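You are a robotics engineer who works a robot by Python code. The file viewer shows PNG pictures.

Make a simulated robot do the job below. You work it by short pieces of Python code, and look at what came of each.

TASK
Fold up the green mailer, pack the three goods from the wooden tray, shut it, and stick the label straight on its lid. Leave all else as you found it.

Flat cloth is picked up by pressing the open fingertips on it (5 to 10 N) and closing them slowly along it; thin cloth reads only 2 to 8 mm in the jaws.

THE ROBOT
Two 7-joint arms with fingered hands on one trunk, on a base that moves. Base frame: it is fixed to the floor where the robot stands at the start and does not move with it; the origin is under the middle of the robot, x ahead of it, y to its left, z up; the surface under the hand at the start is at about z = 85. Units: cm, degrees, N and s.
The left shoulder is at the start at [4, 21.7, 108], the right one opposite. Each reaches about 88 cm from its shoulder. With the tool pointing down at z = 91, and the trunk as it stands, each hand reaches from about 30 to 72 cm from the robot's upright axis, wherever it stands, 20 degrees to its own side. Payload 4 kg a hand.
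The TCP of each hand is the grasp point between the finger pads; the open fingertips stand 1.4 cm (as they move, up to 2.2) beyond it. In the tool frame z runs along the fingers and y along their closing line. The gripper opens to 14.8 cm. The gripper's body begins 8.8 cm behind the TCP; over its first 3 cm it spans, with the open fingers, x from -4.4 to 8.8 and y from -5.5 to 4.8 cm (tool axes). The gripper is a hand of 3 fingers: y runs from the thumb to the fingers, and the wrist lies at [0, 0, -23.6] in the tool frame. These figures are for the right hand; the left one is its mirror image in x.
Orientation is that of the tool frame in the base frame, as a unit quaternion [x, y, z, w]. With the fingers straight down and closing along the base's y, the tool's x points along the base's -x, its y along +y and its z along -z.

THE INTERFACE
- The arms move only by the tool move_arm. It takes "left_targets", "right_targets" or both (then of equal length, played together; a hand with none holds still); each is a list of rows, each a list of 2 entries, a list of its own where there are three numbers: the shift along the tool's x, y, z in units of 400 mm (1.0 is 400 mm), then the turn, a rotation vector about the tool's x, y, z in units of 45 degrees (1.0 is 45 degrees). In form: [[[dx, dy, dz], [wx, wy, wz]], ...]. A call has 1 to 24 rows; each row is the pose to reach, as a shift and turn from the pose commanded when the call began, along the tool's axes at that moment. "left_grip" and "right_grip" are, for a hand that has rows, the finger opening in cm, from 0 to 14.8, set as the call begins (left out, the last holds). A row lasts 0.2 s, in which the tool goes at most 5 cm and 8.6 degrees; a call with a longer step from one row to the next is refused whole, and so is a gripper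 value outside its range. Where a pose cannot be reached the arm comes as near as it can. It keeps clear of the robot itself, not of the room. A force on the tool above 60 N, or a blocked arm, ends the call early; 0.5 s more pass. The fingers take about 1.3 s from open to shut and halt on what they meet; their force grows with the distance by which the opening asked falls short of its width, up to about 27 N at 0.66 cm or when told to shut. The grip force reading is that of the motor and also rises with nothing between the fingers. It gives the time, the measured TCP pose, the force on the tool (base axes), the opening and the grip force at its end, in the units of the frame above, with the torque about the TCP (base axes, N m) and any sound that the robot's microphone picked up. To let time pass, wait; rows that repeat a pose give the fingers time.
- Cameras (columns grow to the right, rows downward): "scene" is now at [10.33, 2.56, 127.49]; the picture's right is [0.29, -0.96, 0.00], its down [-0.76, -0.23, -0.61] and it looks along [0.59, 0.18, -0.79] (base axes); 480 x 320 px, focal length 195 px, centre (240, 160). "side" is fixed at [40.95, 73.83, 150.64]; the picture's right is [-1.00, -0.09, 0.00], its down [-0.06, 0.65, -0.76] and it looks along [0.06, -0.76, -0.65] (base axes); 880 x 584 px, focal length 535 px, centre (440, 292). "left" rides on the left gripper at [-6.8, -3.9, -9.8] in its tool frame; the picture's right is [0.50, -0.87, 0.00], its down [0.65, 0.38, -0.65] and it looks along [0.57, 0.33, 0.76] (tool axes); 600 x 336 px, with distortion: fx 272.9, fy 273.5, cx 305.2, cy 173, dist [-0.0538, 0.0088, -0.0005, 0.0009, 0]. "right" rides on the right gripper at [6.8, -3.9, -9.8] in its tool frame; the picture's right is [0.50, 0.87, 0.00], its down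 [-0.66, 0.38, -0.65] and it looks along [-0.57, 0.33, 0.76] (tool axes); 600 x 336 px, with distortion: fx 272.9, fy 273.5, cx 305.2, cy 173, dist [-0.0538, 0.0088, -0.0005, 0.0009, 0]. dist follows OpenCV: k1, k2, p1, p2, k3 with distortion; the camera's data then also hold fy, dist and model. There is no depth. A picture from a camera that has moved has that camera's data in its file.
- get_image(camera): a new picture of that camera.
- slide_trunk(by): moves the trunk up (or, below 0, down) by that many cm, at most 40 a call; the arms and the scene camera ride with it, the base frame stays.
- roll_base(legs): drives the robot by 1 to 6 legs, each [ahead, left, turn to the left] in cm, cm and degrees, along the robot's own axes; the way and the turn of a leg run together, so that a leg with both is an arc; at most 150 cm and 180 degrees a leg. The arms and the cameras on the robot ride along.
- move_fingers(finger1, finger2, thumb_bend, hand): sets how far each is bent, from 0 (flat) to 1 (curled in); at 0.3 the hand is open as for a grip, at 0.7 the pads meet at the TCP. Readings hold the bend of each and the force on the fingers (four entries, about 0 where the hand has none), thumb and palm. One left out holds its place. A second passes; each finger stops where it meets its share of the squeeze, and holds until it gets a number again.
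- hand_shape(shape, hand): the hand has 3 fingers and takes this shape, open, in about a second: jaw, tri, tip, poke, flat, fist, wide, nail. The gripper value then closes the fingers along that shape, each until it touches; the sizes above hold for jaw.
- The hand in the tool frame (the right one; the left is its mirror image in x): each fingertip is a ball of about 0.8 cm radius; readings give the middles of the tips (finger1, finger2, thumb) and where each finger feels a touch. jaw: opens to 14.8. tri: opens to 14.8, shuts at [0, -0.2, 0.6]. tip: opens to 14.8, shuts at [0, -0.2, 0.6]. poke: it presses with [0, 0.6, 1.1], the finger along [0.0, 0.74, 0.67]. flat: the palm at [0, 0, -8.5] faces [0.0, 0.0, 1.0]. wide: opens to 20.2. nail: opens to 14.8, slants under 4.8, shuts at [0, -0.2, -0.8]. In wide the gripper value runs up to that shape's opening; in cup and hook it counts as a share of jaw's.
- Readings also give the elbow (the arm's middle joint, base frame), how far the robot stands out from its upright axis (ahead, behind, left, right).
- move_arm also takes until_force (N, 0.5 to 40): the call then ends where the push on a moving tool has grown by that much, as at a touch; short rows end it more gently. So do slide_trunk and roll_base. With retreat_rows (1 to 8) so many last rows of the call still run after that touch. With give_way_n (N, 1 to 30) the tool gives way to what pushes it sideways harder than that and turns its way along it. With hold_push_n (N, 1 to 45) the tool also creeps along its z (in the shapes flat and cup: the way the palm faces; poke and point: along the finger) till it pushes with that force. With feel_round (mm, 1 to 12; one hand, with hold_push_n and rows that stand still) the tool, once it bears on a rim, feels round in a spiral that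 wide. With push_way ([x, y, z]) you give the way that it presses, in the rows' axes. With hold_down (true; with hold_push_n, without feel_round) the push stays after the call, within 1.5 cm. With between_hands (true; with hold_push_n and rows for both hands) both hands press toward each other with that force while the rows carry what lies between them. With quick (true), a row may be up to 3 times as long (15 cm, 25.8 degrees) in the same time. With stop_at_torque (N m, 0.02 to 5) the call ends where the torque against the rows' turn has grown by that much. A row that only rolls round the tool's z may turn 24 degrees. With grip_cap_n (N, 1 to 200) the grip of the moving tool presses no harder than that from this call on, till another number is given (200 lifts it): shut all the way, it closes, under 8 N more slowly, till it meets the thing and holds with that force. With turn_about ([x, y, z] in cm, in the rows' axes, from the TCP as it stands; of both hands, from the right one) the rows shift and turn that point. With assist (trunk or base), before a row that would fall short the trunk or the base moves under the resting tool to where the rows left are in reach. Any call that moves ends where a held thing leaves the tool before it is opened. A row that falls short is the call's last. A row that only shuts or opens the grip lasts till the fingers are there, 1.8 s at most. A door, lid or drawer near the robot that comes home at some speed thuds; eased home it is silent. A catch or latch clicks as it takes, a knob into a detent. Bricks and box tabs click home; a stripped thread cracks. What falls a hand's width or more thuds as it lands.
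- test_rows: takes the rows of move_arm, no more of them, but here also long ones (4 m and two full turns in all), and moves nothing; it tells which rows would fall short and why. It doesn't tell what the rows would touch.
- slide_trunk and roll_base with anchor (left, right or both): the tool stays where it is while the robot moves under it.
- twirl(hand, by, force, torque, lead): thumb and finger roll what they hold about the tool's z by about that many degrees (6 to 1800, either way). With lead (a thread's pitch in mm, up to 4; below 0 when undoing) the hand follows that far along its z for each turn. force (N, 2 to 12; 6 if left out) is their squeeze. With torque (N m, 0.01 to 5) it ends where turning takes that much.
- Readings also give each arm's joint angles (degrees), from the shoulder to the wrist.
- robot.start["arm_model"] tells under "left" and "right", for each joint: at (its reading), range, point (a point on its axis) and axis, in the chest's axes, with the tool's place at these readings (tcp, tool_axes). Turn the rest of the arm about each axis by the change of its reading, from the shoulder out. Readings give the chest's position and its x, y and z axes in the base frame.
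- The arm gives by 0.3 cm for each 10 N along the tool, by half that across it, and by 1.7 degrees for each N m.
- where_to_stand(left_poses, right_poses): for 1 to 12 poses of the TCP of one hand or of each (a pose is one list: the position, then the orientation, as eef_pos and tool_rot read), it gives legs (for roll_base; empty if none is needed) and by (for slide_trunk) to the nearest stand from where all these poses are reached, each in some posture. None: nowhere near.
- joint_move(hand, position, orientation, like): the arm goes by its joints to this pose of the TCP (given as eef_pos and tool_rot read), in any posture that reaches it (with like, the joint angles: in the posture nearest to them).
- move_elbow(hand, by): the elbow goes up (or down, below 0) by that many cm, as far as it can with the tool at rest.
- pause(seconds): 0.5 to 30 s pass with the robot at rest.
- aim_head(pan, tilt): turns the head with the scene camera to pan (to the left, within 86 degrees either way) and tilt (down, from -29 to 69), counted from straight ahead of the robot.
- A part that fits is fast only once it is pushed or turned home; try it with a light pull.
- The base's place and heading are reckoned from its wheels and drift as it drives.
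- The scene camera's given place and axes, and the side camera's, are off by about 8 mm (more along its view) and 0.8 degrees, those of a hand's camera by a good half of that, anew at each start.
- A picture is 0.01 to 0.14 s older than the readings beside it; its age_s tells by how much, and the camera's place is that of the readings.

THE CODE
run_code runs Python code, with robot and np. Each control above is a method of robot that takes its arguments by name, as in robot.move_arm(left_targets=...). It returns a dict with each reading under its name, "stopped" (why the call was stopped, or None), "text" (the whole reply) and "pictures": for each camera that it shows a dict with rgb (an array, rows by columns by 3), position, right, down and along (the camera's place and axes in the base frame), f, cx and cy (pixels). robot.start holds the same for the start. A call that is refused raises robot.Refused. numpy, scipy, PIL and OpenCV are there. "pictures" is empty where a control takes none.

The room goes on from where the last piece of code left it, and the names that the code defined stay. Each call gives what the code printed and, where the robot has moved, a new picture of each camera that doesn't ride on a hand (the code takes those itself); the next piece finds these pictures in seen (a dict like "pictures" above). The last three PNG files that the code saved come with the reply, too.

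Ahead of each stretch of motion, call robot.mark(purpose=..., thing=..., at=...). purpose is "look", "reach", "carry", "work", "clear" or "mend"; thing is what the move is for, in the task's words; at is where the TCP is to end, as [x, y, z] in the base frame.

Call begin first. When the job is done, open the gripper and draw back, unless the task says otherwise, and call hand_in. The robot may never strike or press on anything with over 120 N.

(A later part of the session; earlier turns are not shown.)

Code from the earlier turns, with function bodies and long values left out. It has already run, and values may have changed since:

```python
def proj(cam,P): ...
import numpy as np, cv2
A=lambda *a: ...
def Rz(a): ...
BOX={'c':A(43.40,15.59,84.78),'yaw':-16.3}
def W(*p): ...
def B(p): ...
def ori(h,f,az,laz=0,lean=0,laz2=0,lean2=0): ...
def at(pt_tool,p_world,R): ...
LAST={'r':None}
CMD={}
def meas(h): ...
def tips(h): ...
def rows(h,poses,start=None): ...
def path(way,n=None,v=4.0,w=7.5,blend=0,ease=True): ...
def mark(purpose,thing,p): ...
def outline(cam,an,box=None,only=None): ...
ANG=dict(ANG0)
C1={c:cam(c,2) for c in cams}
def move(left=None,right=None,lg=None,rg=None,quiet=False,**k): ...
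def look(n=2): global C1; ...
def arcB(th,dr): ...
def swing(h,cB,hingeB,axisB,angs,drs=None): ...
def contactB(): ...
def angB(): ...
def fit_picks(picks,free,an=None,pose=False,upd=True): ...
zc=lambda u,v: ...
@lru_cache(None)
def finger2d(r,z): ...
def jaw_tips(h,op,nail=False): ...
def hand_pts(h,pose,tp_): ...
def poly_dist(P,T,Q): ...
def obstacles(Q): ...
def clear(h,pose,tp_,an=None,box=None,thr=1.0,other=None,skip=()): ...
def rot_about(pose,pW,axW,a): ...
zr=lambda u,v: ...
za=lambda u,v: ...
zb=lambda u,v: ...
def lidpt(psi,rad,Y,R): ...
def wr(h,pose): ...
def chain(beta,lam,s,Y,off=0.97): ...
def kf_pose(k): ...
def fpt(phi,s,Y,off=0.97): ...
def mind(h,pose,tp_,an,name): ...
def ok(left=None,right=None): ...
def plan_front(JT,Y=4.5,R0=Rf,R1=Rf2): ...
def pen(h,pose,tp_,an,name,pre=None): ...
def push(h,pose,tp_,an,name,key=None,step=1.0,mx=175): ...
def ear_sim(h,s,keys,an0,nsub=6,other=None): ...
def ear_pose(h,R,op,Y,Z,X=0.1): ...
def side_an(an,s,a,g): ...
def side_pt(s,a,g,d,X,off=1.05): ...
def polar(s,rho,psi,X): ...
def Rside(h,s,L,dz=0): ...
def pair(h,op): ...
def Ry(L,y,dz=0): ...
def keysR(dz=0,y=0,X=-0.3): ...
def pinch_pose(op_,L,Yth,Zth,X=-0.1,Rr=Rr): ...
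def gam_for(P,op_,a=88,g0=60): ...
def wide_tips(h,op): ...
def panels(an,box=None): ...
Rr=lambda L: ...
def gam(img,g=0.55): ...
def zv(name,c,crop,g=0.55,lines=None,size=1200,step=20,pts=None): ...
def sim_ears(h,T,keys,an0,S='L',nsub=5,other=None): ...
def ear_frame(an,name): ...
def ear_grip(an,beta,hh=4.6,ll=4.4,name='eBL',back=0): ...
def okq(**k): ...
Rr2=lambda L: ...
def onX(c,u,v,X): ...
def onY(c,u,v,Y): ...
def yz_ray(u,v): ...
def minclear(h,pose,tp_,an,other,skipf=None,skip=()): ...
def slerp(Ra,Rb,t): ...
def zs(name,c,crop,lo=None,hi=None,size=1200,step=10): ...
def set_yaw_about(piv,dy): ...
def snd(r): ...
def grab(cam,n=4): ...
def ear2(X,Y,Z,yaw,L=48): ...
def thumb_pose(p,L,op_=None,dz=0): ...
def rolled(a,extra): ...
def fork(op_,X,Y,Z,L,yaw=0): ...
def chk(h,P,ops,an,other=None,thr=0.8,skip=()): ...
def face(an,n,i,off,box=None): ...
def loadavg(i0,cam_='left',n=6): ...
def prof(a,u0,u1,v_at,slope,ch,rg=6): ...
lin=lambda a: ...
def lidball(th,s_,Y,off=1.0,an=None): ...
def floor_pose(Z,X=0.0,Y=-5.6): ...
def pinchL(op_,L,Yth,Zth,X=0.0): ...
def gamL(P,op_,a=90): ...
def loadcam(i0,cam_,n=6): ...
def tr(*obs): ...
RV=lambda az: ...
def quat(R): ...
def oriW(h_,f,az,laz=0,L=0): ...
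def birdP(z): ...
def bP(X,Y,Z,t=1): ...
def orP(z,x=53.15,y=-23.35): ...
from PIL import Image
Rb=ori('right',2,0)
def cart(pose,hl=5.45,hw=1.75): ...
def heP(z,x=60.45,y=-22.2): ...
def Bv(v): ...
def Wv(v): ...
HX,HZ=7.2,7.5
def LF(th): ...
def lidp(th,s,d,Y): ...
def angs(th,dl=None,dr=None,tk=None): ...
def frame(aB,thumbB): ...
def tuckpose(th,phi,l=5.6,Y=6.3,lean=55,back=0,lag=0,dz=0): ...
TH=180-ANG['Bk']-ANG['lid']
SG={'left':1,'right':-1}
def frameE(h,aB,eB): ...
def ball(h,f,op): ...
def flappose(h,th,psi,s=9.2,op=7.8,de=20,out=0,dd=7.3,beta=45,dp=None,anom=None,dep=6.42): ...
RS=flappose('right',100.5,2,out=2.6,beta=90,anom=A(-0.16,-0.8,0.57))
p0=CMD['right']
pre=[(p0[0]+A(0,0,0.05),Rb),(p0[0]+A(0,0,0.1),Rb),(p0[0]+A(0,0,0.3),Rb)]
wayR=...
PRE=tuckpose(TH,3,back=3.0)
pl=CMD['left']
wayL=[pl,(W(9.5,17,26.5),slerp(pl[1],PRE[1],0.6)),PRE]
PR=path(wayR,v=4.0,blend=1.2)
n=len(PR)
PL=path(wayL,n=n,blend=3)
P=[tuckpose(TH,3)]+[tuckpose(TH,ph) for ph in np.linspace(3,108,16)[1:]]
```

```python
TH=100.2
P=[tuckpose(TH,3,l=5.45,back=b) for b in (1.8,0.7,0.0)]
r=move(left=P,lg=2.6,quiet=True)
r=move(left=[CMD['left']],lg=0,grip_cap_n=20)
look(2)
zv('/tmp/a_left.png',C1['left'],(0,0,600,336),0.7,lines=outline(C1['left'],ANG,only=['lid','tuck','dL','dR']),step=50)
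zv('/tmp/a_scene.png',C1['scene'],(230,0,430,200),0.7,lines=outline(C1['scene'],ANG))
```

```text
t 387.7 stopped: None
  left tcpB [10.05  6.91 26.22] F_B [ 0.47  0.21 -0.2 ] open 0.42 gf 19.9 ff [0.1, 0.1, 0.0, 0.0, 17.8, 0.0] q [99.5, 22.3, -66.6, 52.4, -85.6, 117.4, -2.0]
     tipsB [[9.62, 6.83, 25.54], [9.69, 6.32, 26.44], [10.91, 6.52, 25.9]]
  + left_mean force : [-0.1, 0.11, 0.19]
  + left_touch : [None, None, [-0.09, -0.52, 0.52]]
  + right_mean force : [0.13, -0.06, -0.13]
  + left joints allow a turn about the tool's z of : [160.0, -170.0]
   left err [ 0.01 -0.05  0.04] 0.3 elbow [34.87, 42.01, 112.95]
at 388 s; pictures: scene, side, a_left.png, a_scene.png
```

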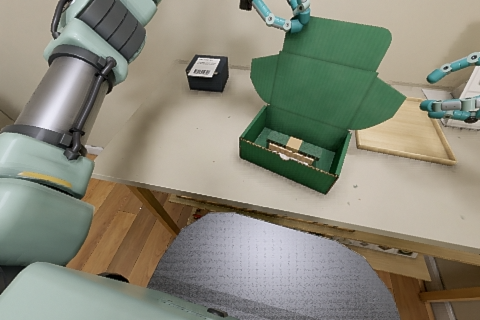

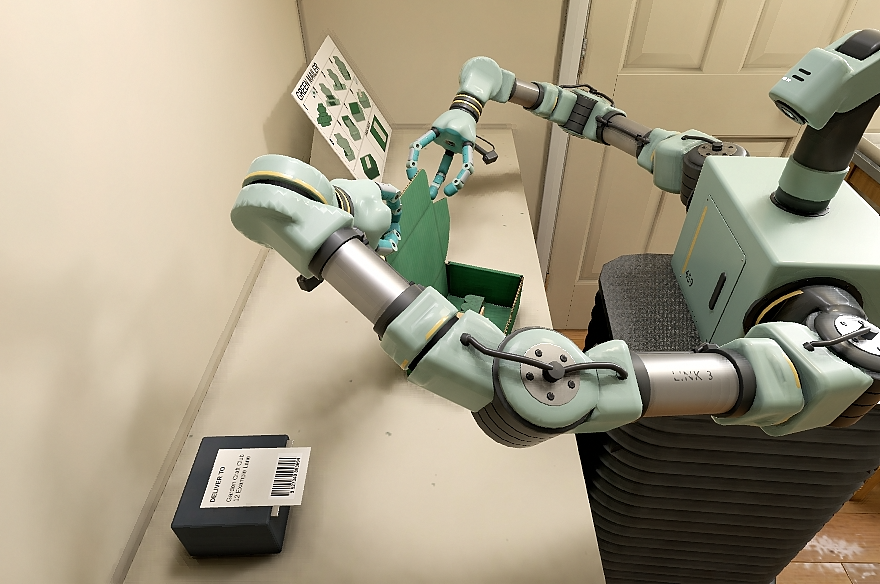

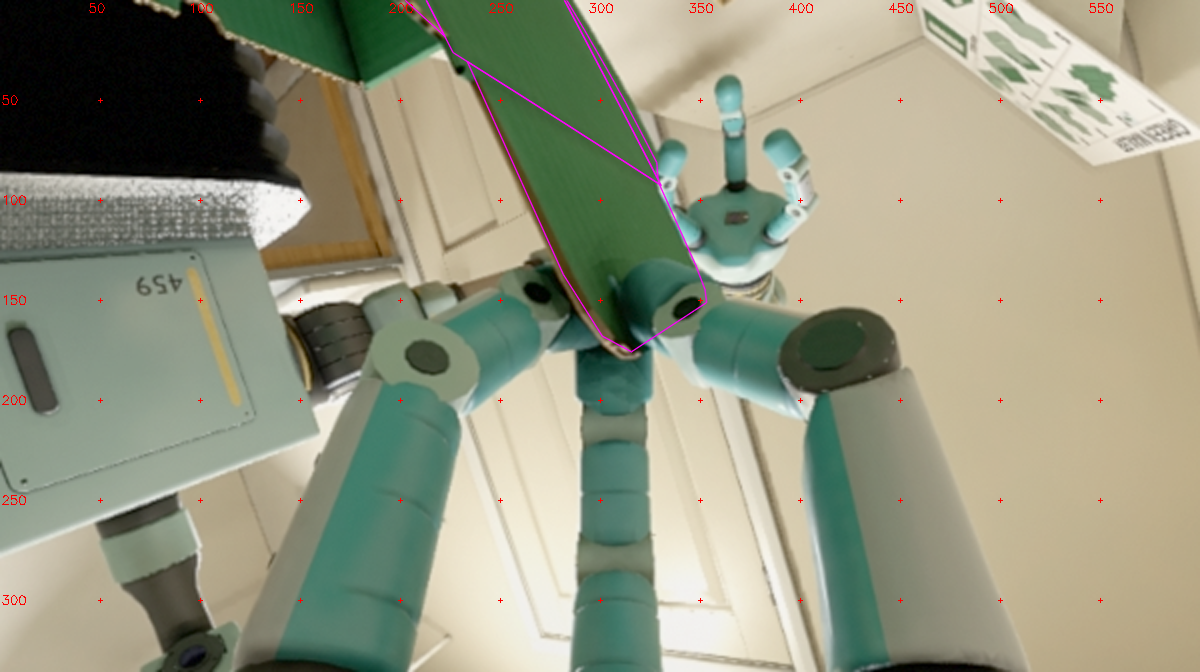

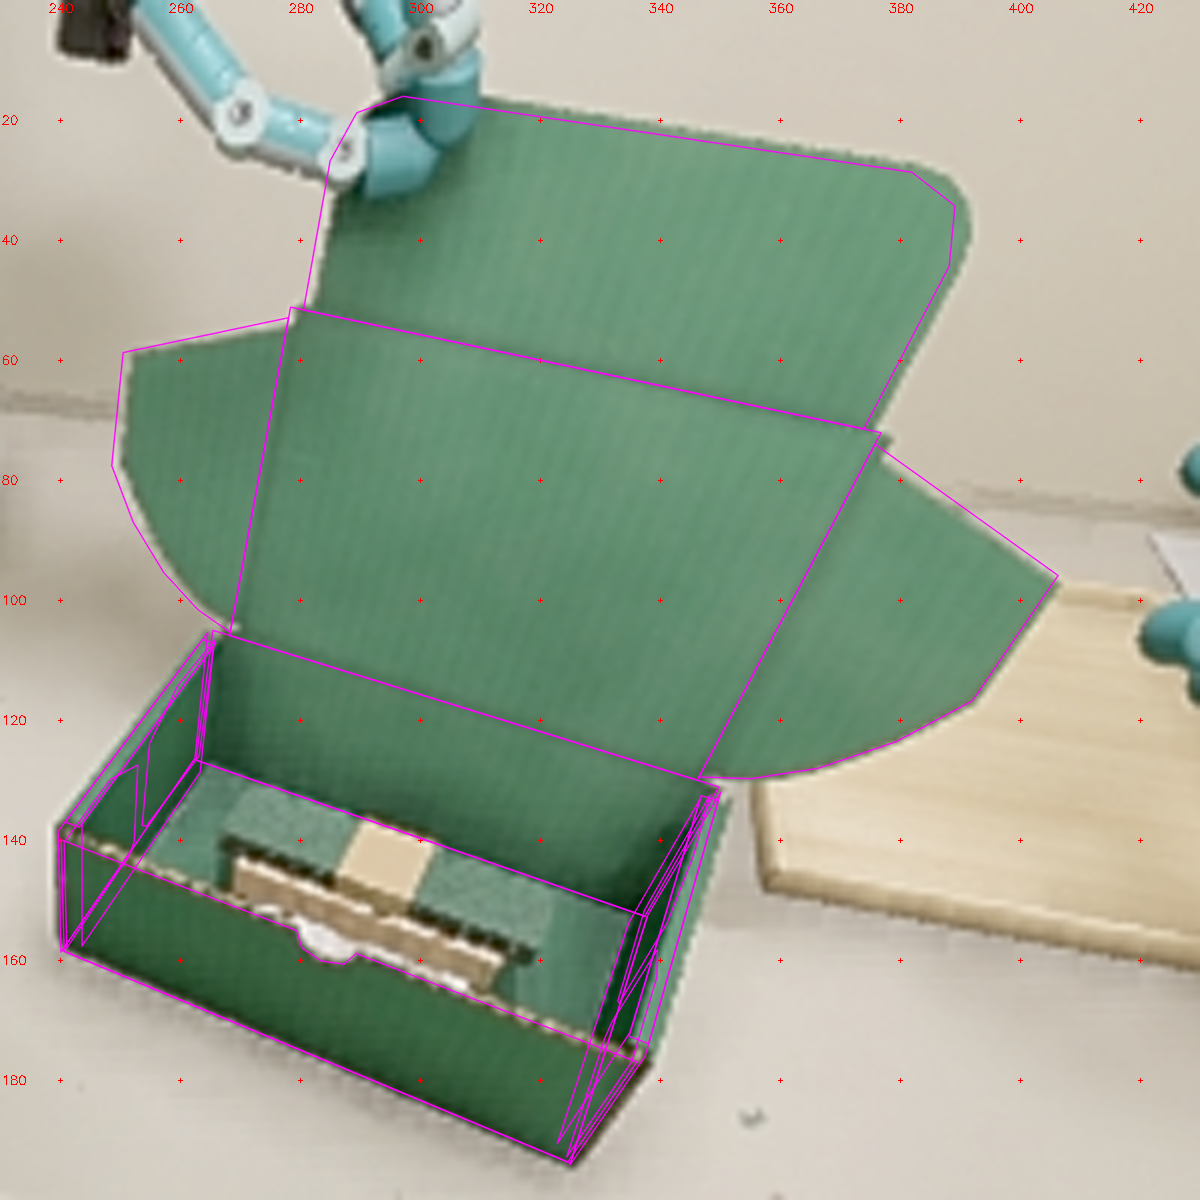

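```python
mark('work','tuck flap of the mailer',tuckpose(TH,105,l=5.45)[0])
P=[tuckpose(TH,ph,l=5.45,dz=-0.2*min(1,(ph-3)/20)) for ph in (8,14,20.5,27,33.5,40)]
r=move(left=P,until_force=20)
look(2)
an=angs(TH,None,None,40)
zv('/tmp/a_left.png',C1['left'],(0,0,600,336),0.7,lines=outline(C1['left'],an,only=['lid','tuck','dL','dR']),step=50)
zv('/tmp/a_scene.png',C1['scene'],(230,0,430,200),0.7,lines=outline(C1['scene'],an))
zv('/tmp/a_right.png',C1['right'],(0,0,600,336),0.7,lines=outline(C1['right'],an,only=['lid','tuck','dL','dR']),step=50)
```

```text
t 389.8 stopped: None
  left tcpB [ 6.17  6.97 25.86] F_B [-0.81  1.36 12.  ] open 0.42 gf 19.6 ff [0.0, 0.0, 0.0, 0.0, 21.0, 0.1] q [86.8, 38.1, -51.7, 93.5, -88.7, 84.4, 6.2]
     tipsB [[6.07, 6.78, 25.22], [5.91, 6.14, 26.07], [7.27, 6.5, 26.13]]
  + left_touch : [None, None, [0.17, -0.69, 0.5]]
  + left joints allow a turn about the tool's z of : [170.0, -160.0]
   left err [-0.22  0.01  0.74] 0.4 elbow [31.07, 51.45, 106.18]
at 390 s; pictures: scene, side, a_left.png, a_scene.png, a_right.png
```

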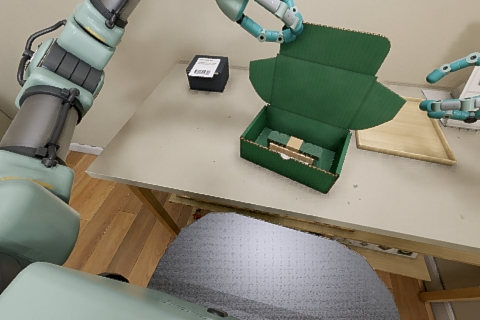

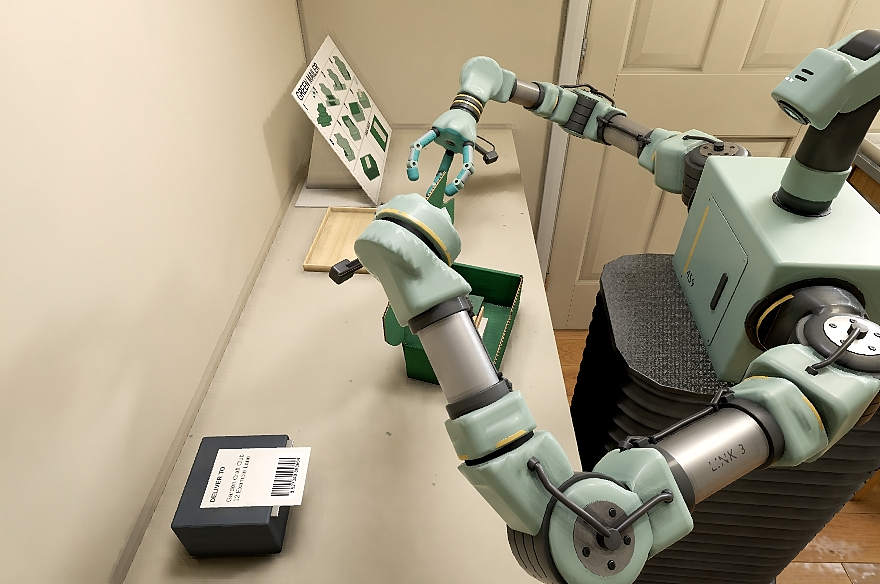

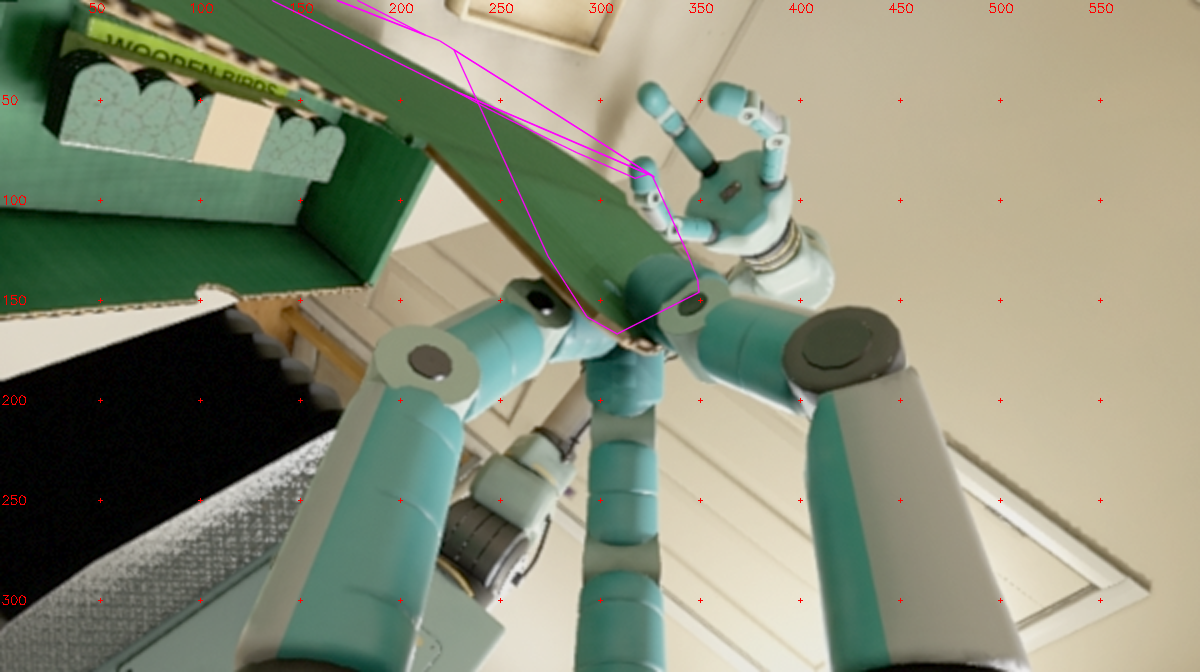

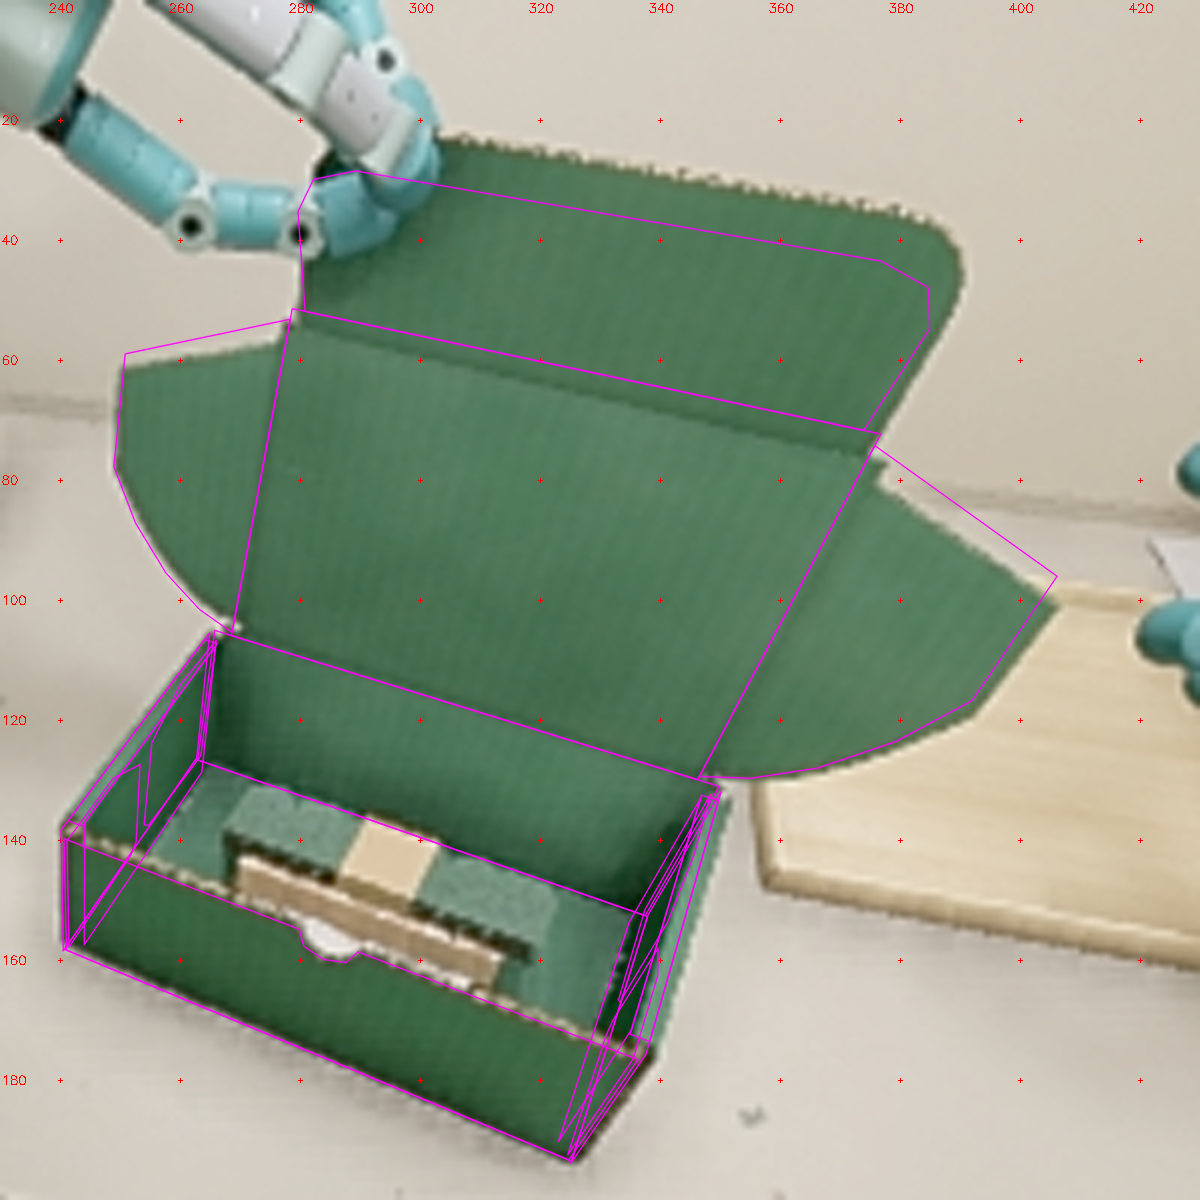

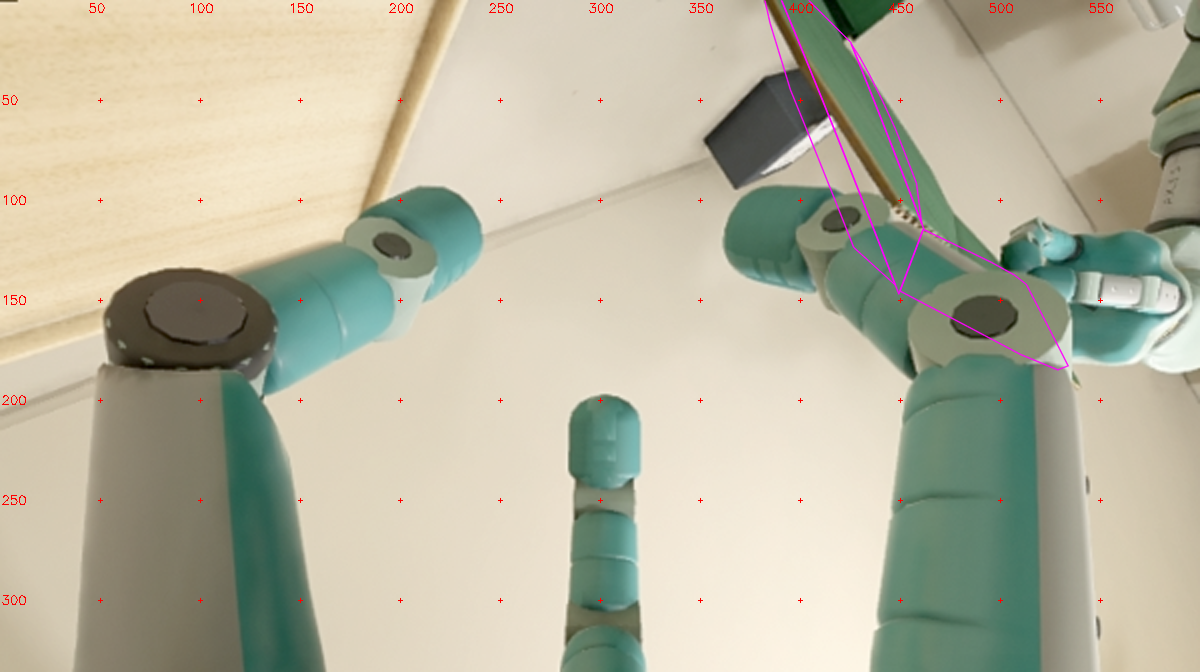

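```python
P=[tuckpose(TH,ph,l=5.45,dz=-0.2,lag=lg) for ph,lg in ((46,2),(52,4),(58,6),(64,7),(70,8),(76,8))]
r=move(left=P,until_force=12)
look(2)
def anfrom(pB,l=5.45):
    v=A(pB[0]-HX,pB[2]-HZ); D=np.linalg.norm(v); c=(D*D-169-l*l)/(2*13*l); ph=np.degrees(np.arccos(np.clip(c,-1,1)))
    al=np.degrees(np.arctan2(l*np.sin(np.radians(ph)),13+l*np.cos(np.radians(ph)))); return np.degrees(np.arctan2(v[1],-v[0]))+al,ph
m=meas('left'); pB=B(m[0]+m[1]@A(0,-0.2,0.8)); print(pB,anfrom(pB))
th_,ph_=anfrom(pB); an=angs(th_,None,None,ph_)
zv('/tmp/a_left.png',C1['left'],(0,0,600,336),0.7,lines=outline(C1['left'],an,only=['lid','tuck','dL','dR']),step=50)
zv('/tmp/a_scene.png',C1['scene'],(230,0,430,200),0.7,lines=outline(C1['scene'],an))
zv('/tmp/a_right.png',C1['right'],(0,0,600,336),0.7,lines=outline(C1['right'],an,only=['lid','tuck','dL','dR']),step=50)
```

```text
t 391.9 stopped: None
  left tcpB [ 4.    6.83 22.58] F_B [-0.59 -1.05  4.4 ] open 0.39 gf 20.0 ff [0.1, 0.1, 0.0, 0.0, 17.6, 0.0] q [69.9, 45.6, -42.8, 115.3, -97.1, 62.1, 2.2]
     tipsB [[4.08, 6.6, 21.89], [3.7, 6.13, 22.72], [4.85, 6.36, 23.33]]
  + left_touch : [None, None, [0.15, -0.72, 0.5]]
  + left joints allow a turn about the tool's z of : [170.0, -170.0]
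   left err [-0.04 -0.13  0.18] 0.5 elbow [26.99, 55.34, 99.4]
[ 4.49  6.17 22.51] (np.float64(100.06033691505881), np.float64(76.1551862798544))
at 392 s; pictures: scene, side, a_left.png, a_scene.png, a_right.png
```

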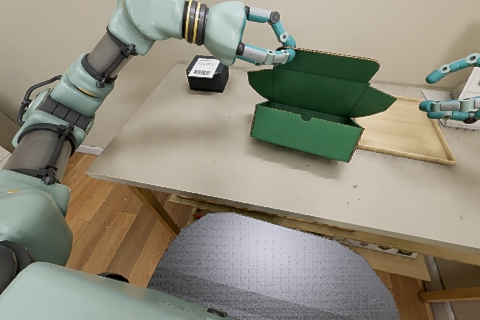

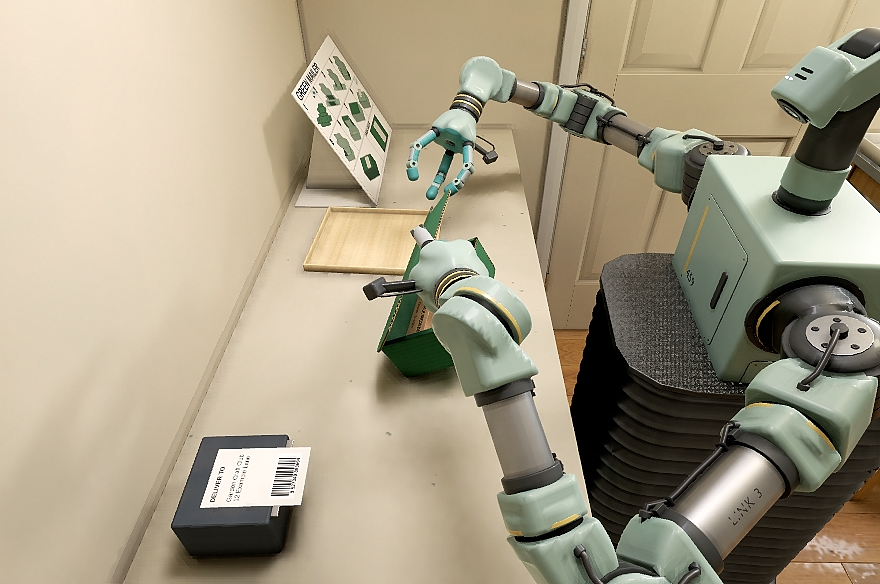

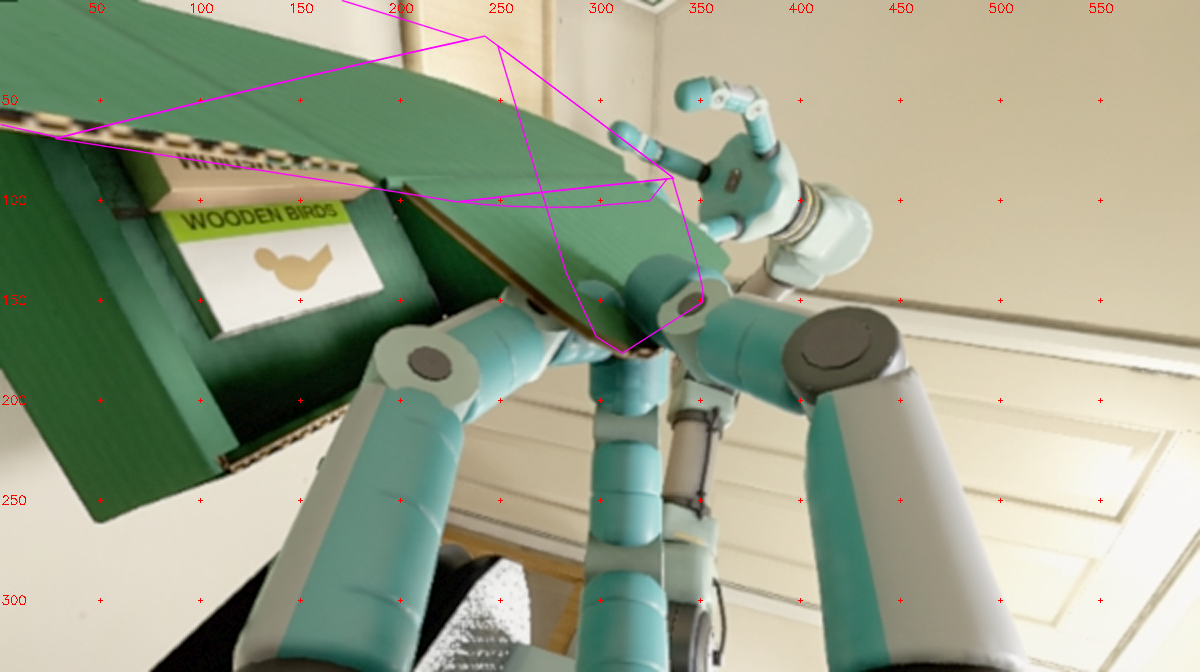

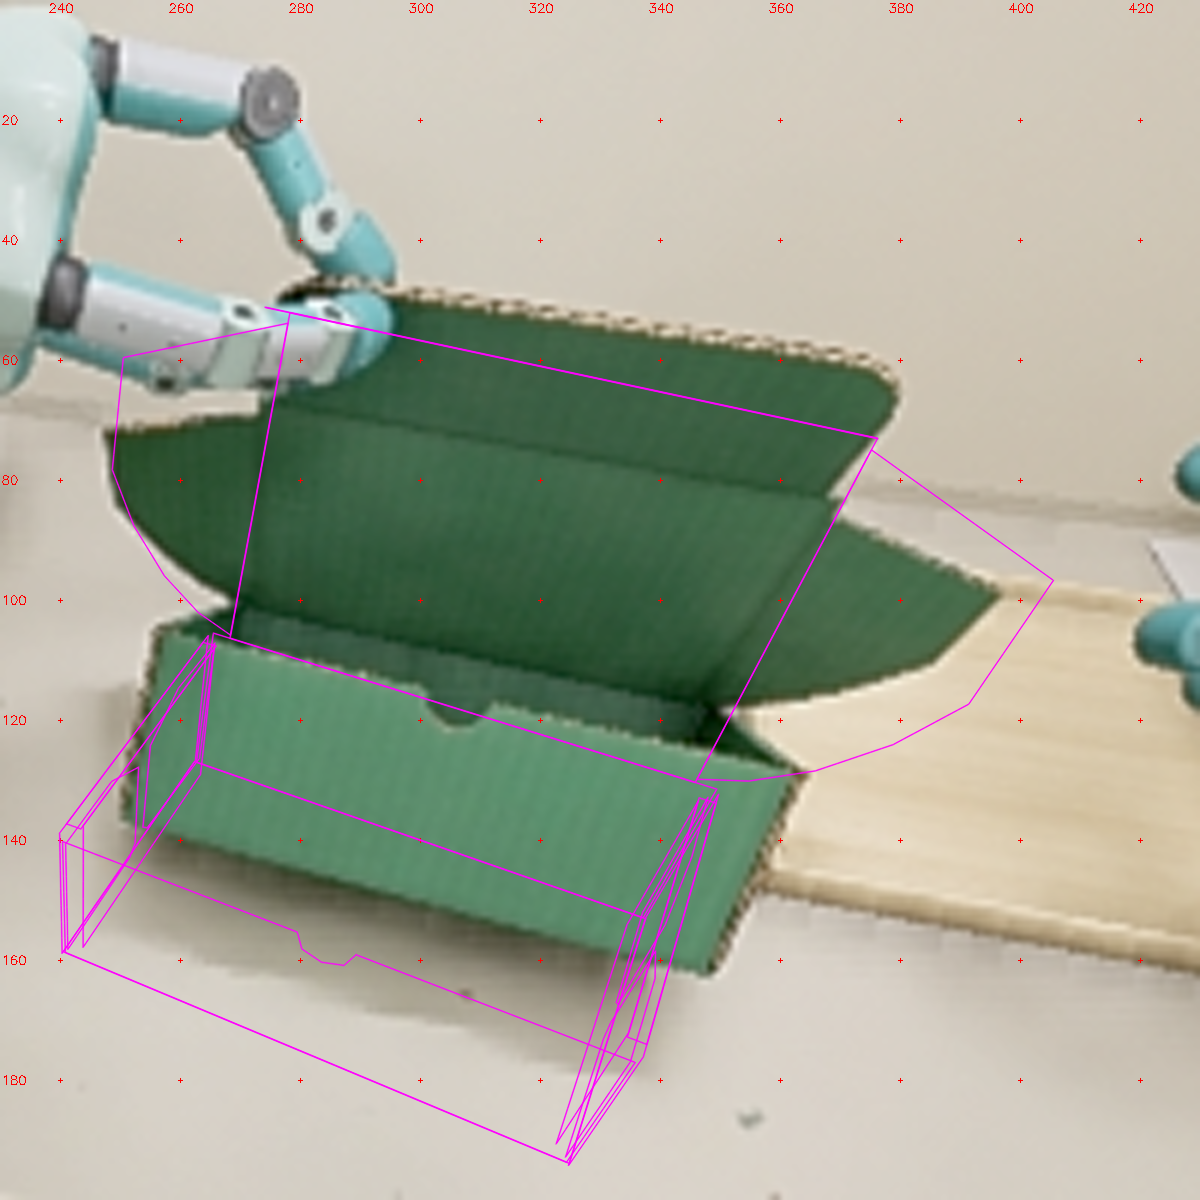

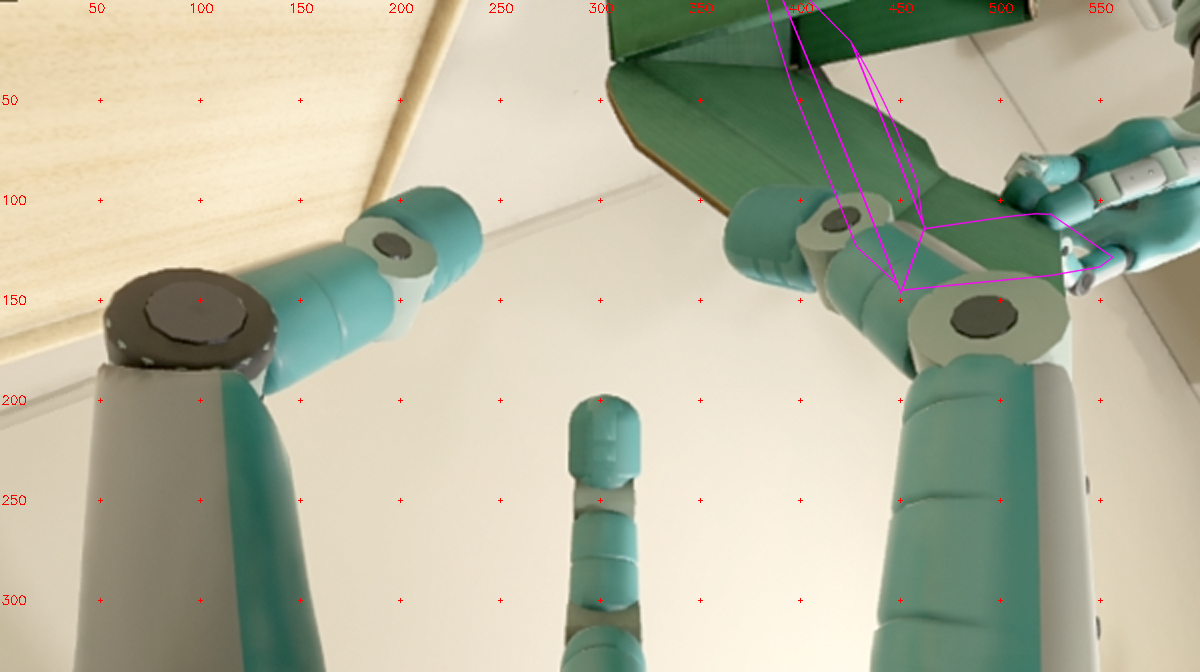

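```python
look(3)
zv('/tmp/a_scene.png',C1['scene'],(230,30,410,180),0.7,step=10)
zv('/tmp/a_side.png',C1['side'],(350,180,530,400),0.6,step=10)
Image.fromarray(gam(C1['left']['rgb'],0.6)).resize((1200,672)).save('/tmp/a_left.png')
print(LAST['text'] if isinstance(LAST,dict) and 'text' in LAST else type(LAST))
```

```text
<class 'dict'>
at 392 s; pictures: a_scene.png, a_side.png, a_left.png
```

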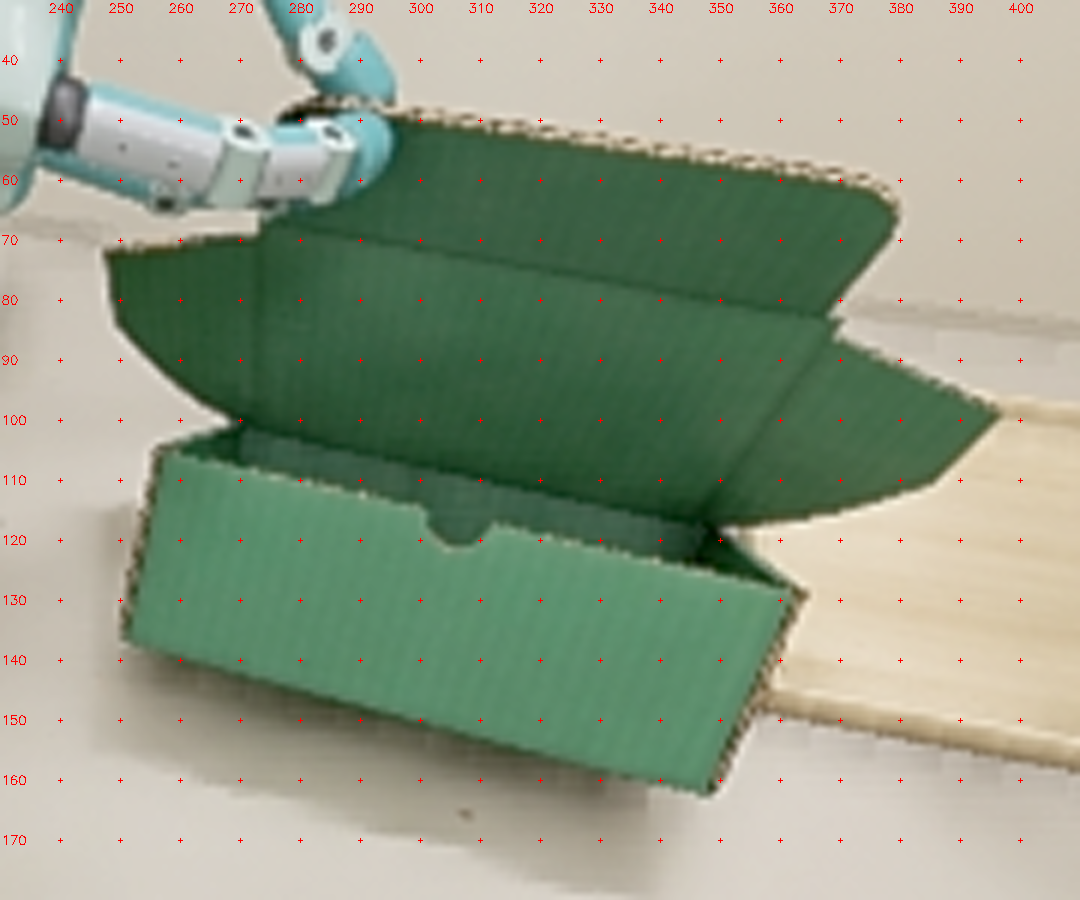

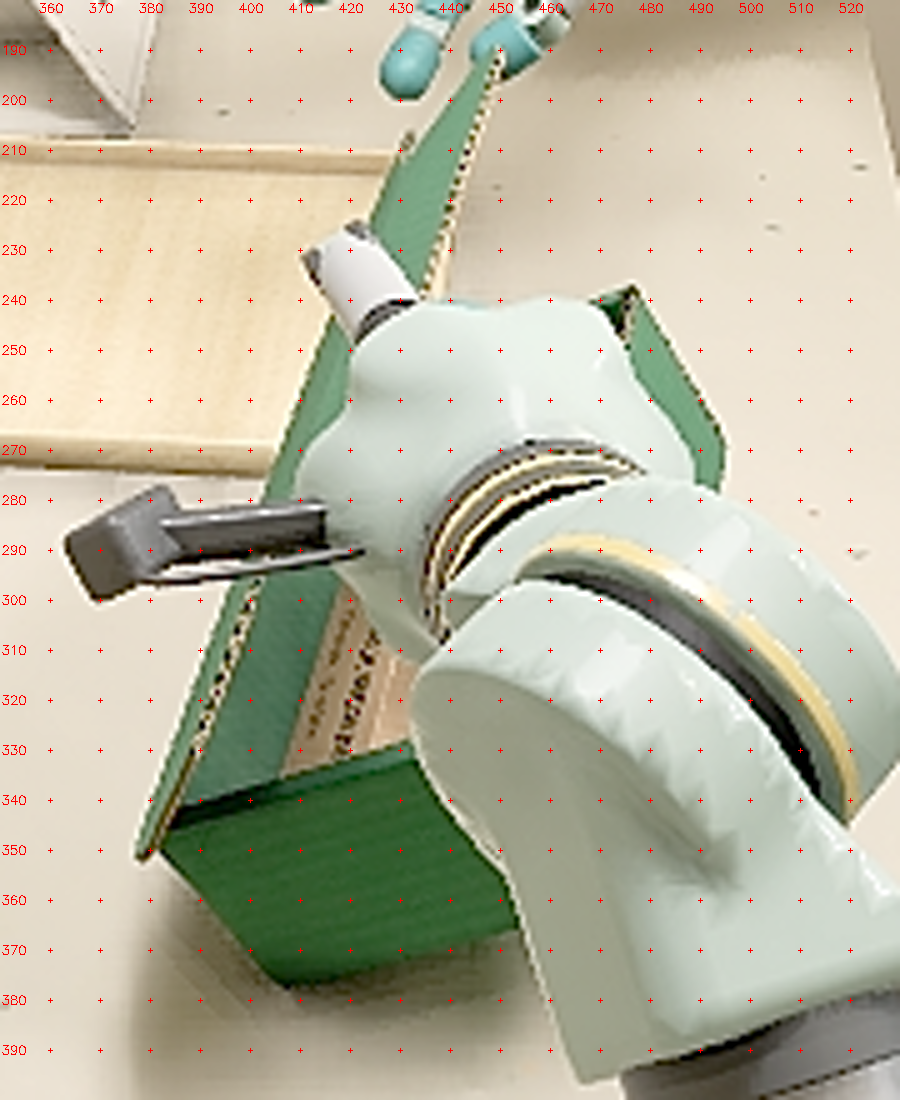

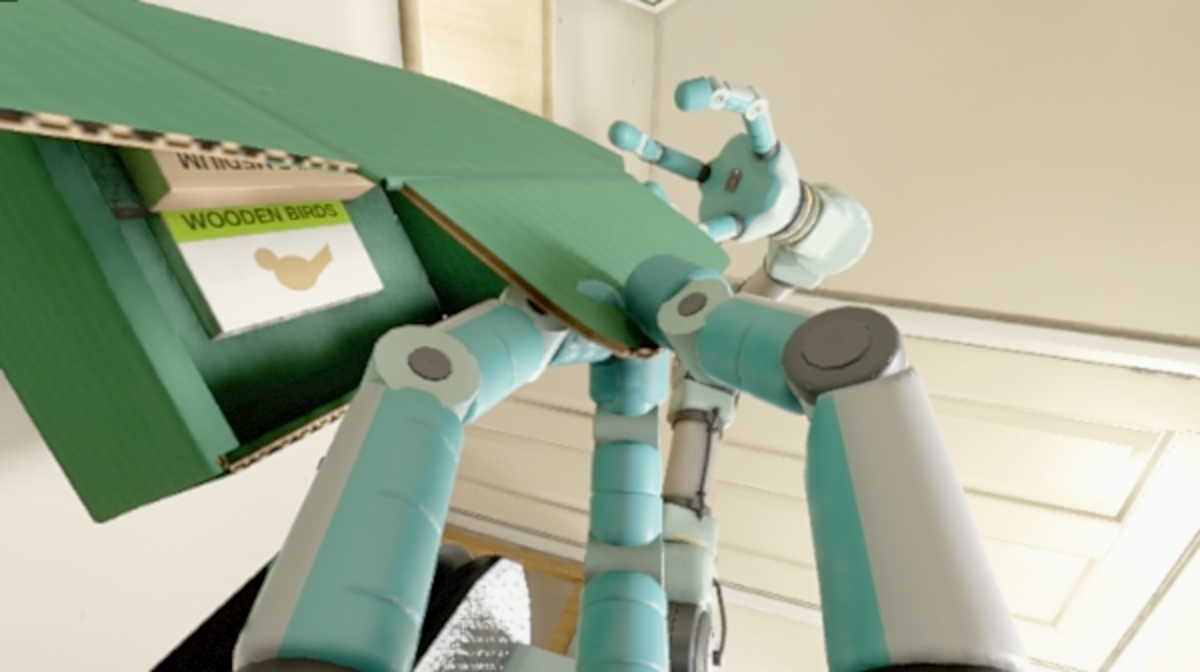

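```python
from scipy.optimize import least_squares
def model(x):
    cx,cy,yaw,al,th,ph,dl,dr=x
    a=np.radians(al); Ry=np.array([[np.cos(a),0,np.sin(a)],[0,1,0],[-np.sin(a),0,np.cos(a)]]); pv=A(6.9,0,0)
    def T(p): return A(cx,cy,85)+Rz(yaw)@(pv+Ry@(np.asarray(p,float)-pv))
    M={}
    for n,sg,ps in (('L',1,dl),('R',-1,dr)):
        M['ftop'+n]=T([-6.85,sg*10.8,7.2]); M['fbot'+n]=T([-6.85,sg*10.8,0]); M['bbot'+n]=T([6.9,sg*10.9,0]); M['btop'+n]=T([7.0,sg*10.9,7.45])
        M['lidc'+n]=T(lidp(th,13,0,sg*9.85))
        c,s=np.cos(np.radians(ps)),np.sin(np.radians(ps))
        M['fl'+n]=T(lidp(th,10.2,6.42*s,sg*(9.85+6.42*c))); M['fl2'+n]=T(lidp(th,5.85,6.42*s,sg*(9.85+6.42*c)))
        M['tc'+n]=T(lidp(th,13,0,sg*9.35))
        M['tt'+n]=T(lidp(th,13,0,sg*8.75)+5.95*LF(th-ph)[1])
    M['pin']=T(lidp(th,13,0,6.2)+5.45*LF(th-ph)[1])
    return M
def pj(c,p): return np.array(proj(c,np.array([p]))).reshape(-1)[:2]
def fitm(picks,x0,free,pin=None):
    def f(z):
        x=np.array(x0,float); x[free]=z; M=model(x); r=[]
        for c,n,uv in picks:
            d=np.linalg.norm(M[n]-A(*c['position'])); r+=list((pj(c,M[n])-np.array(uv))*d/c['f'])
        if pin is not None: r+=list((M['pin']-pin)*A(1,0.3,1))
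        return np.array(r)
    s=least_squares(f,np.array(x0,float)[free]); x=np.array(x0,float); x[free]=s.x
    print('x',x.round(2),'res',s.fun.round(2).tolist()); return x
sc,sd,lf=C1['scene'],C1['side'],C1['left']
picks=[(sc,'ftopL',(256,104.5)),(sc,'ftopR',(364,129)),(sc,'fbotL',(250.5,136.5)),(sc,'fbotR',(348.5,162)),(sc,'flL',(247.5,72)),(sc,'flR',(396.5,98.5)),(sc,'lidcR',(370,83.3)),(sc,'lidcL',(273,66.5)),(sc,'ttR',(378,62.5)),
(sd,'bbotL',(407,377.5)),(sd,'btopL',(382,345)),(sd,'ftopR',(477,237.5)),(lf,'lidcL',(194,90)),(lf,'fbotL',(50,261)),(lf,'ftopL',(111,235))]
m=meas('left'); pin=m[0]+m[1]@A(0,-0.3,0.7)
X=fitm(picks,[41.45,8.95,-12.4,35,40,15,2,2],[0,1,2,3,4,5,6,7],pin)
print(pj(sd,model([41.45,8.95,-12.4,0,100,3,2,2])['bbotL']))
```

```text
x [42.97  7.8  -5.02 30.97 37.75  9.93  2.16  1.31] res [0.12, 0.04, -0.3, -0.18, -0.08, -0.12, -0.05, -0.05, -0.33, -0.12, 0.41, 0.08, 0.06, -0.1, -0.1, -0.04, 0.22, 0.1, -0.03, -0.06, -0.3, 0.22, -0.1, -0.01, 0.11, 0.05, 0.09, 0.18, 0.0, -0.02, -0.21, -0.12, 0.43]
[408.4  377.47]
at 392 s; pictures: none, as the robot has not moved
```

```python
BOX['c']=A(X[0],X[1],85.); BOX['yaw']=float(X[2])
def pinB(al,thabs,ph,l=5.45):
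    a=np.radians(al); H=A(6.9+0.3*np.cos(a)+7.5*np.sin(a),0,7.5*np.cos(a)-0.3*np.sin(a))
    return H+13*LF(thabs)[1]+l*LF(thabs-ph)[1]
def pinpose(pB,hang,lean=55):
    _,et,nt=LF(hang); a=np.cos(np.radians(lean))*et+np.sin(np.radians(lean))*A(0,1,0)
    return at(A(0,-0.2,0.8),W(*pB),frame(a,-nt))
pc=CMD['left']; pB0=B(pc[0]+pc[1]@A(0,-0.2,0.8)); print('now',pB0,pinB(31,68.7,10))
Yp=pB0[1]
seq=[(27,70,10),(23,72,10),(19,74,10),(15,76,10),(11,78,10),(8,79.5,10),(5,81,10),(2.5,82.2,10),(0,83.5,10)]
off=pB0-pinB(31,68.7,10)-A(0,Yp,0); print(off)
Rend=pinpose(pB0,58)[1]
PL=[]
for i,(al,ta,ph) in enumerate(seq):
    t=(i+1)/len(seq); q=pinB(al,ta,ph)+A(0,Yp,0)+off*(1-t)+A(0,0,-0.1*t)
    PL.append(at(A(0,-0.2,0.8),W(*q),slerp(pc[1],Rend,t))); print(q.round(2))
print(ok(left=PL))
# right hand: finger1 over the right strip
Rpin=ori('right',0,-178,-92,55)
def pinR(z,X_=-4.3,Y_=-10.45,op=6.1): return at(ball('right',0,op),W(X_,Y_,z),Rpin)
for z in (11,8.3):
    p=pinR(z); print(B(p[0]),wr('right',p),[B(p[0]+p[1]@ball('right',f,6.1)).round(1) for f in range(3)],clear('right',p,wide_tips('right',6.1),angs(83,2,2,10),thr=1.5))
print(B(CMD['right'][0]),[B(t).round(1) for t in tips('right')])
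```

```text
now [ 3.69  6.67 22.33] [ 3.47  0.   23.04]
[ 0.22  0.   -0.71]
[ 3.6   6.67 22.84]
[ 3.7   6.67 23.38]
[ 3.8   6.67 23.88]
[ 3.89  6.67 24.32]
[ 3.98  6.67 24.7 ]
[ 4.04  6.67 24.97]
[ 4.09  6.67 25.2 ]
[ 4.12  6.67 25.38]
[ 4.18  6.67 25.54]
OK
[ -0.48 -11.14  11.72] 40.46046905596379 [array([ -4.3, -10.4,  11. ]), array([ 1.3, -8.5, 14.1]), array([  1.6, -12.3,   8.6])] f2_tip/oR 1.2 f2_tip/sR 1.2
[ -0.48 -11.14   9.02] 40.29293174250015 [array([ -4.3, -10.4,   8.3]), array([ 1.3, -8.5, 11.4]), array([  1.6, -12.3,   5.9])] f0_tip/sR -0.1 f0_tip/oR -0.1 f0_tip/iR 0.1 f0_dist/sR 0.1 f0_dist/oR 0.1 f0_tip/eFR 0.4 f0_dist/iR 0.4 f0_dist/eFR 0.7 f2_tip/oR 0.8 f2_tip/eBR 1.1 f2_dist/oR 1.3 f2_tip/sR 1.4 f2_tip/iR 1.5
[  8.49 -22.01  16.16] [array([  5.2, -20. ,  16.5]), array([ 11.6, -20.8,  18.2]), array([  9.2, -24.1,  12.9])]
at 392 s; pictures: scene, side
```

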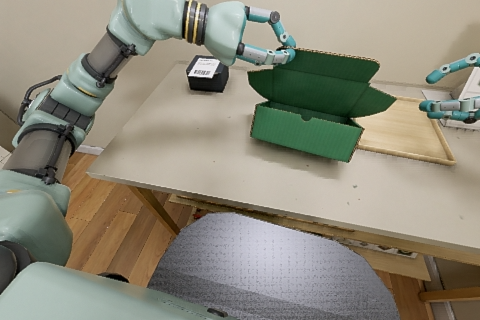

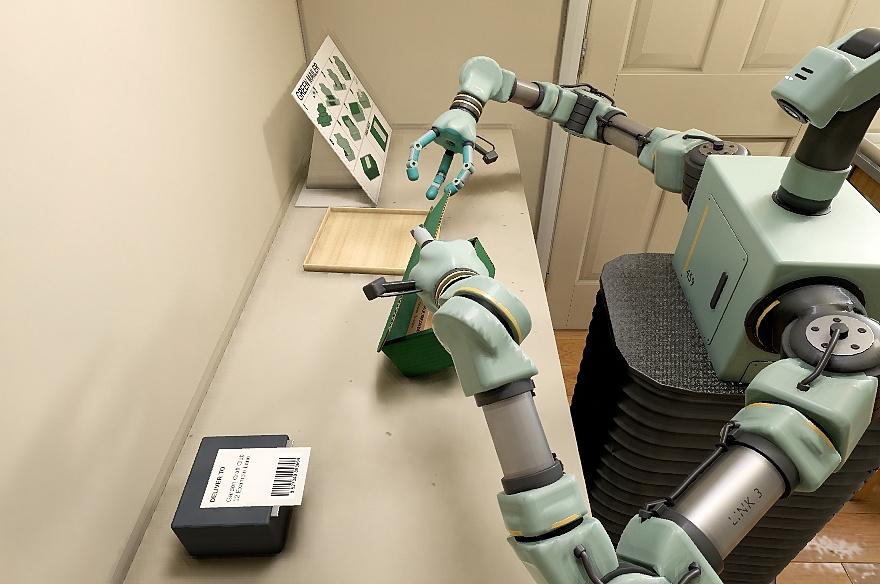

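```python
PL=[]
for i,(al,ta,ph) in enumerate(seq):
    t=(i+1)/len(seq); q=pinB(al,ta,ph)+A(0,Yp,0)+off*(1-0.5*t)
    PL.append(at(A(0,-0.2,0.8),W(*q),slerp(pc[1],Rend,t)))
hov=pinR(12.5,-4.3,-15.5)
PR=path([CMD['right'],(W(2,-21.5,15.3),slerp(CMD['right'][1],Rpin,0.6)),hov],n=len(PL),blend=2)
print(ok(PL,PR))
mark('mend','green mailer',PL[-1][0])
r=move(left=PL,right=PR)
look(3)
an=angs(83,2,2,10)
zv('/tmp/a_scene.png',C1['scene'],(230,0,430,200),0.7,lines=outline(C1['scene'],an))
Image.fromarray(gam(C1['left']['rgb'],0.6)).resize((1200,672)).save('/tmp/a_left.png')
zv('/tmp/a_right.png',C1['right'],(0,0,600,336),0.7,lines=outline(C1['right'],an),step=50)
```

```text
OK
t 395.2 stopped: None
  left tcpB [ 3.83  7.29 25.61] F_B [-0.05 -0.61  0.2 ] open 0.36 gf 20.1 ff [0.0, 0.0, 0.0, 0.1, 18.2, 0.0] q [84.2, 41.4, -48.6, 105.4, -96.5, 79.0, 21.2]
     tipsB [[3.6, 7.06, 24.95], [3.55, 6.58, 25.9], [4.77, 6.74, 25.85]]
  right tcpB [ -0.47 -16.34  13.35] F_B [-0.52  0.16  0.  ] open 6.1 gf 0.1 ff [0.1, 0.0, 0.0, 0.1, 0.1, 0.0] q [72.1, 63.8, -54.4, 112.9, -79.4, 77.3, 86.2]
     tipsB [[-4.36, -15.85, 12.81], [1.25, -13.84, 15.75], [1.63, -17.76, 10.4]]
  + left_touch : [None, None, [0.23, -0.56, 0.45]]
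  + left joints allow a turn about the tool's z of : [190.0, -150.0]
  + right joints allow a turn about the tool's z of : [90.0, -250.0]
   left err [-0.05 -0.04  0.04] 0.3 elbow [29.38, 53.36, 105.19]
   right err [ 0.01 -0.15  0.13] 0.2 elbow [17.88, -44.2, 102.21]
at 395 s; pictures: scene, side, a_scene.png, a_left.png, a_right.png
```

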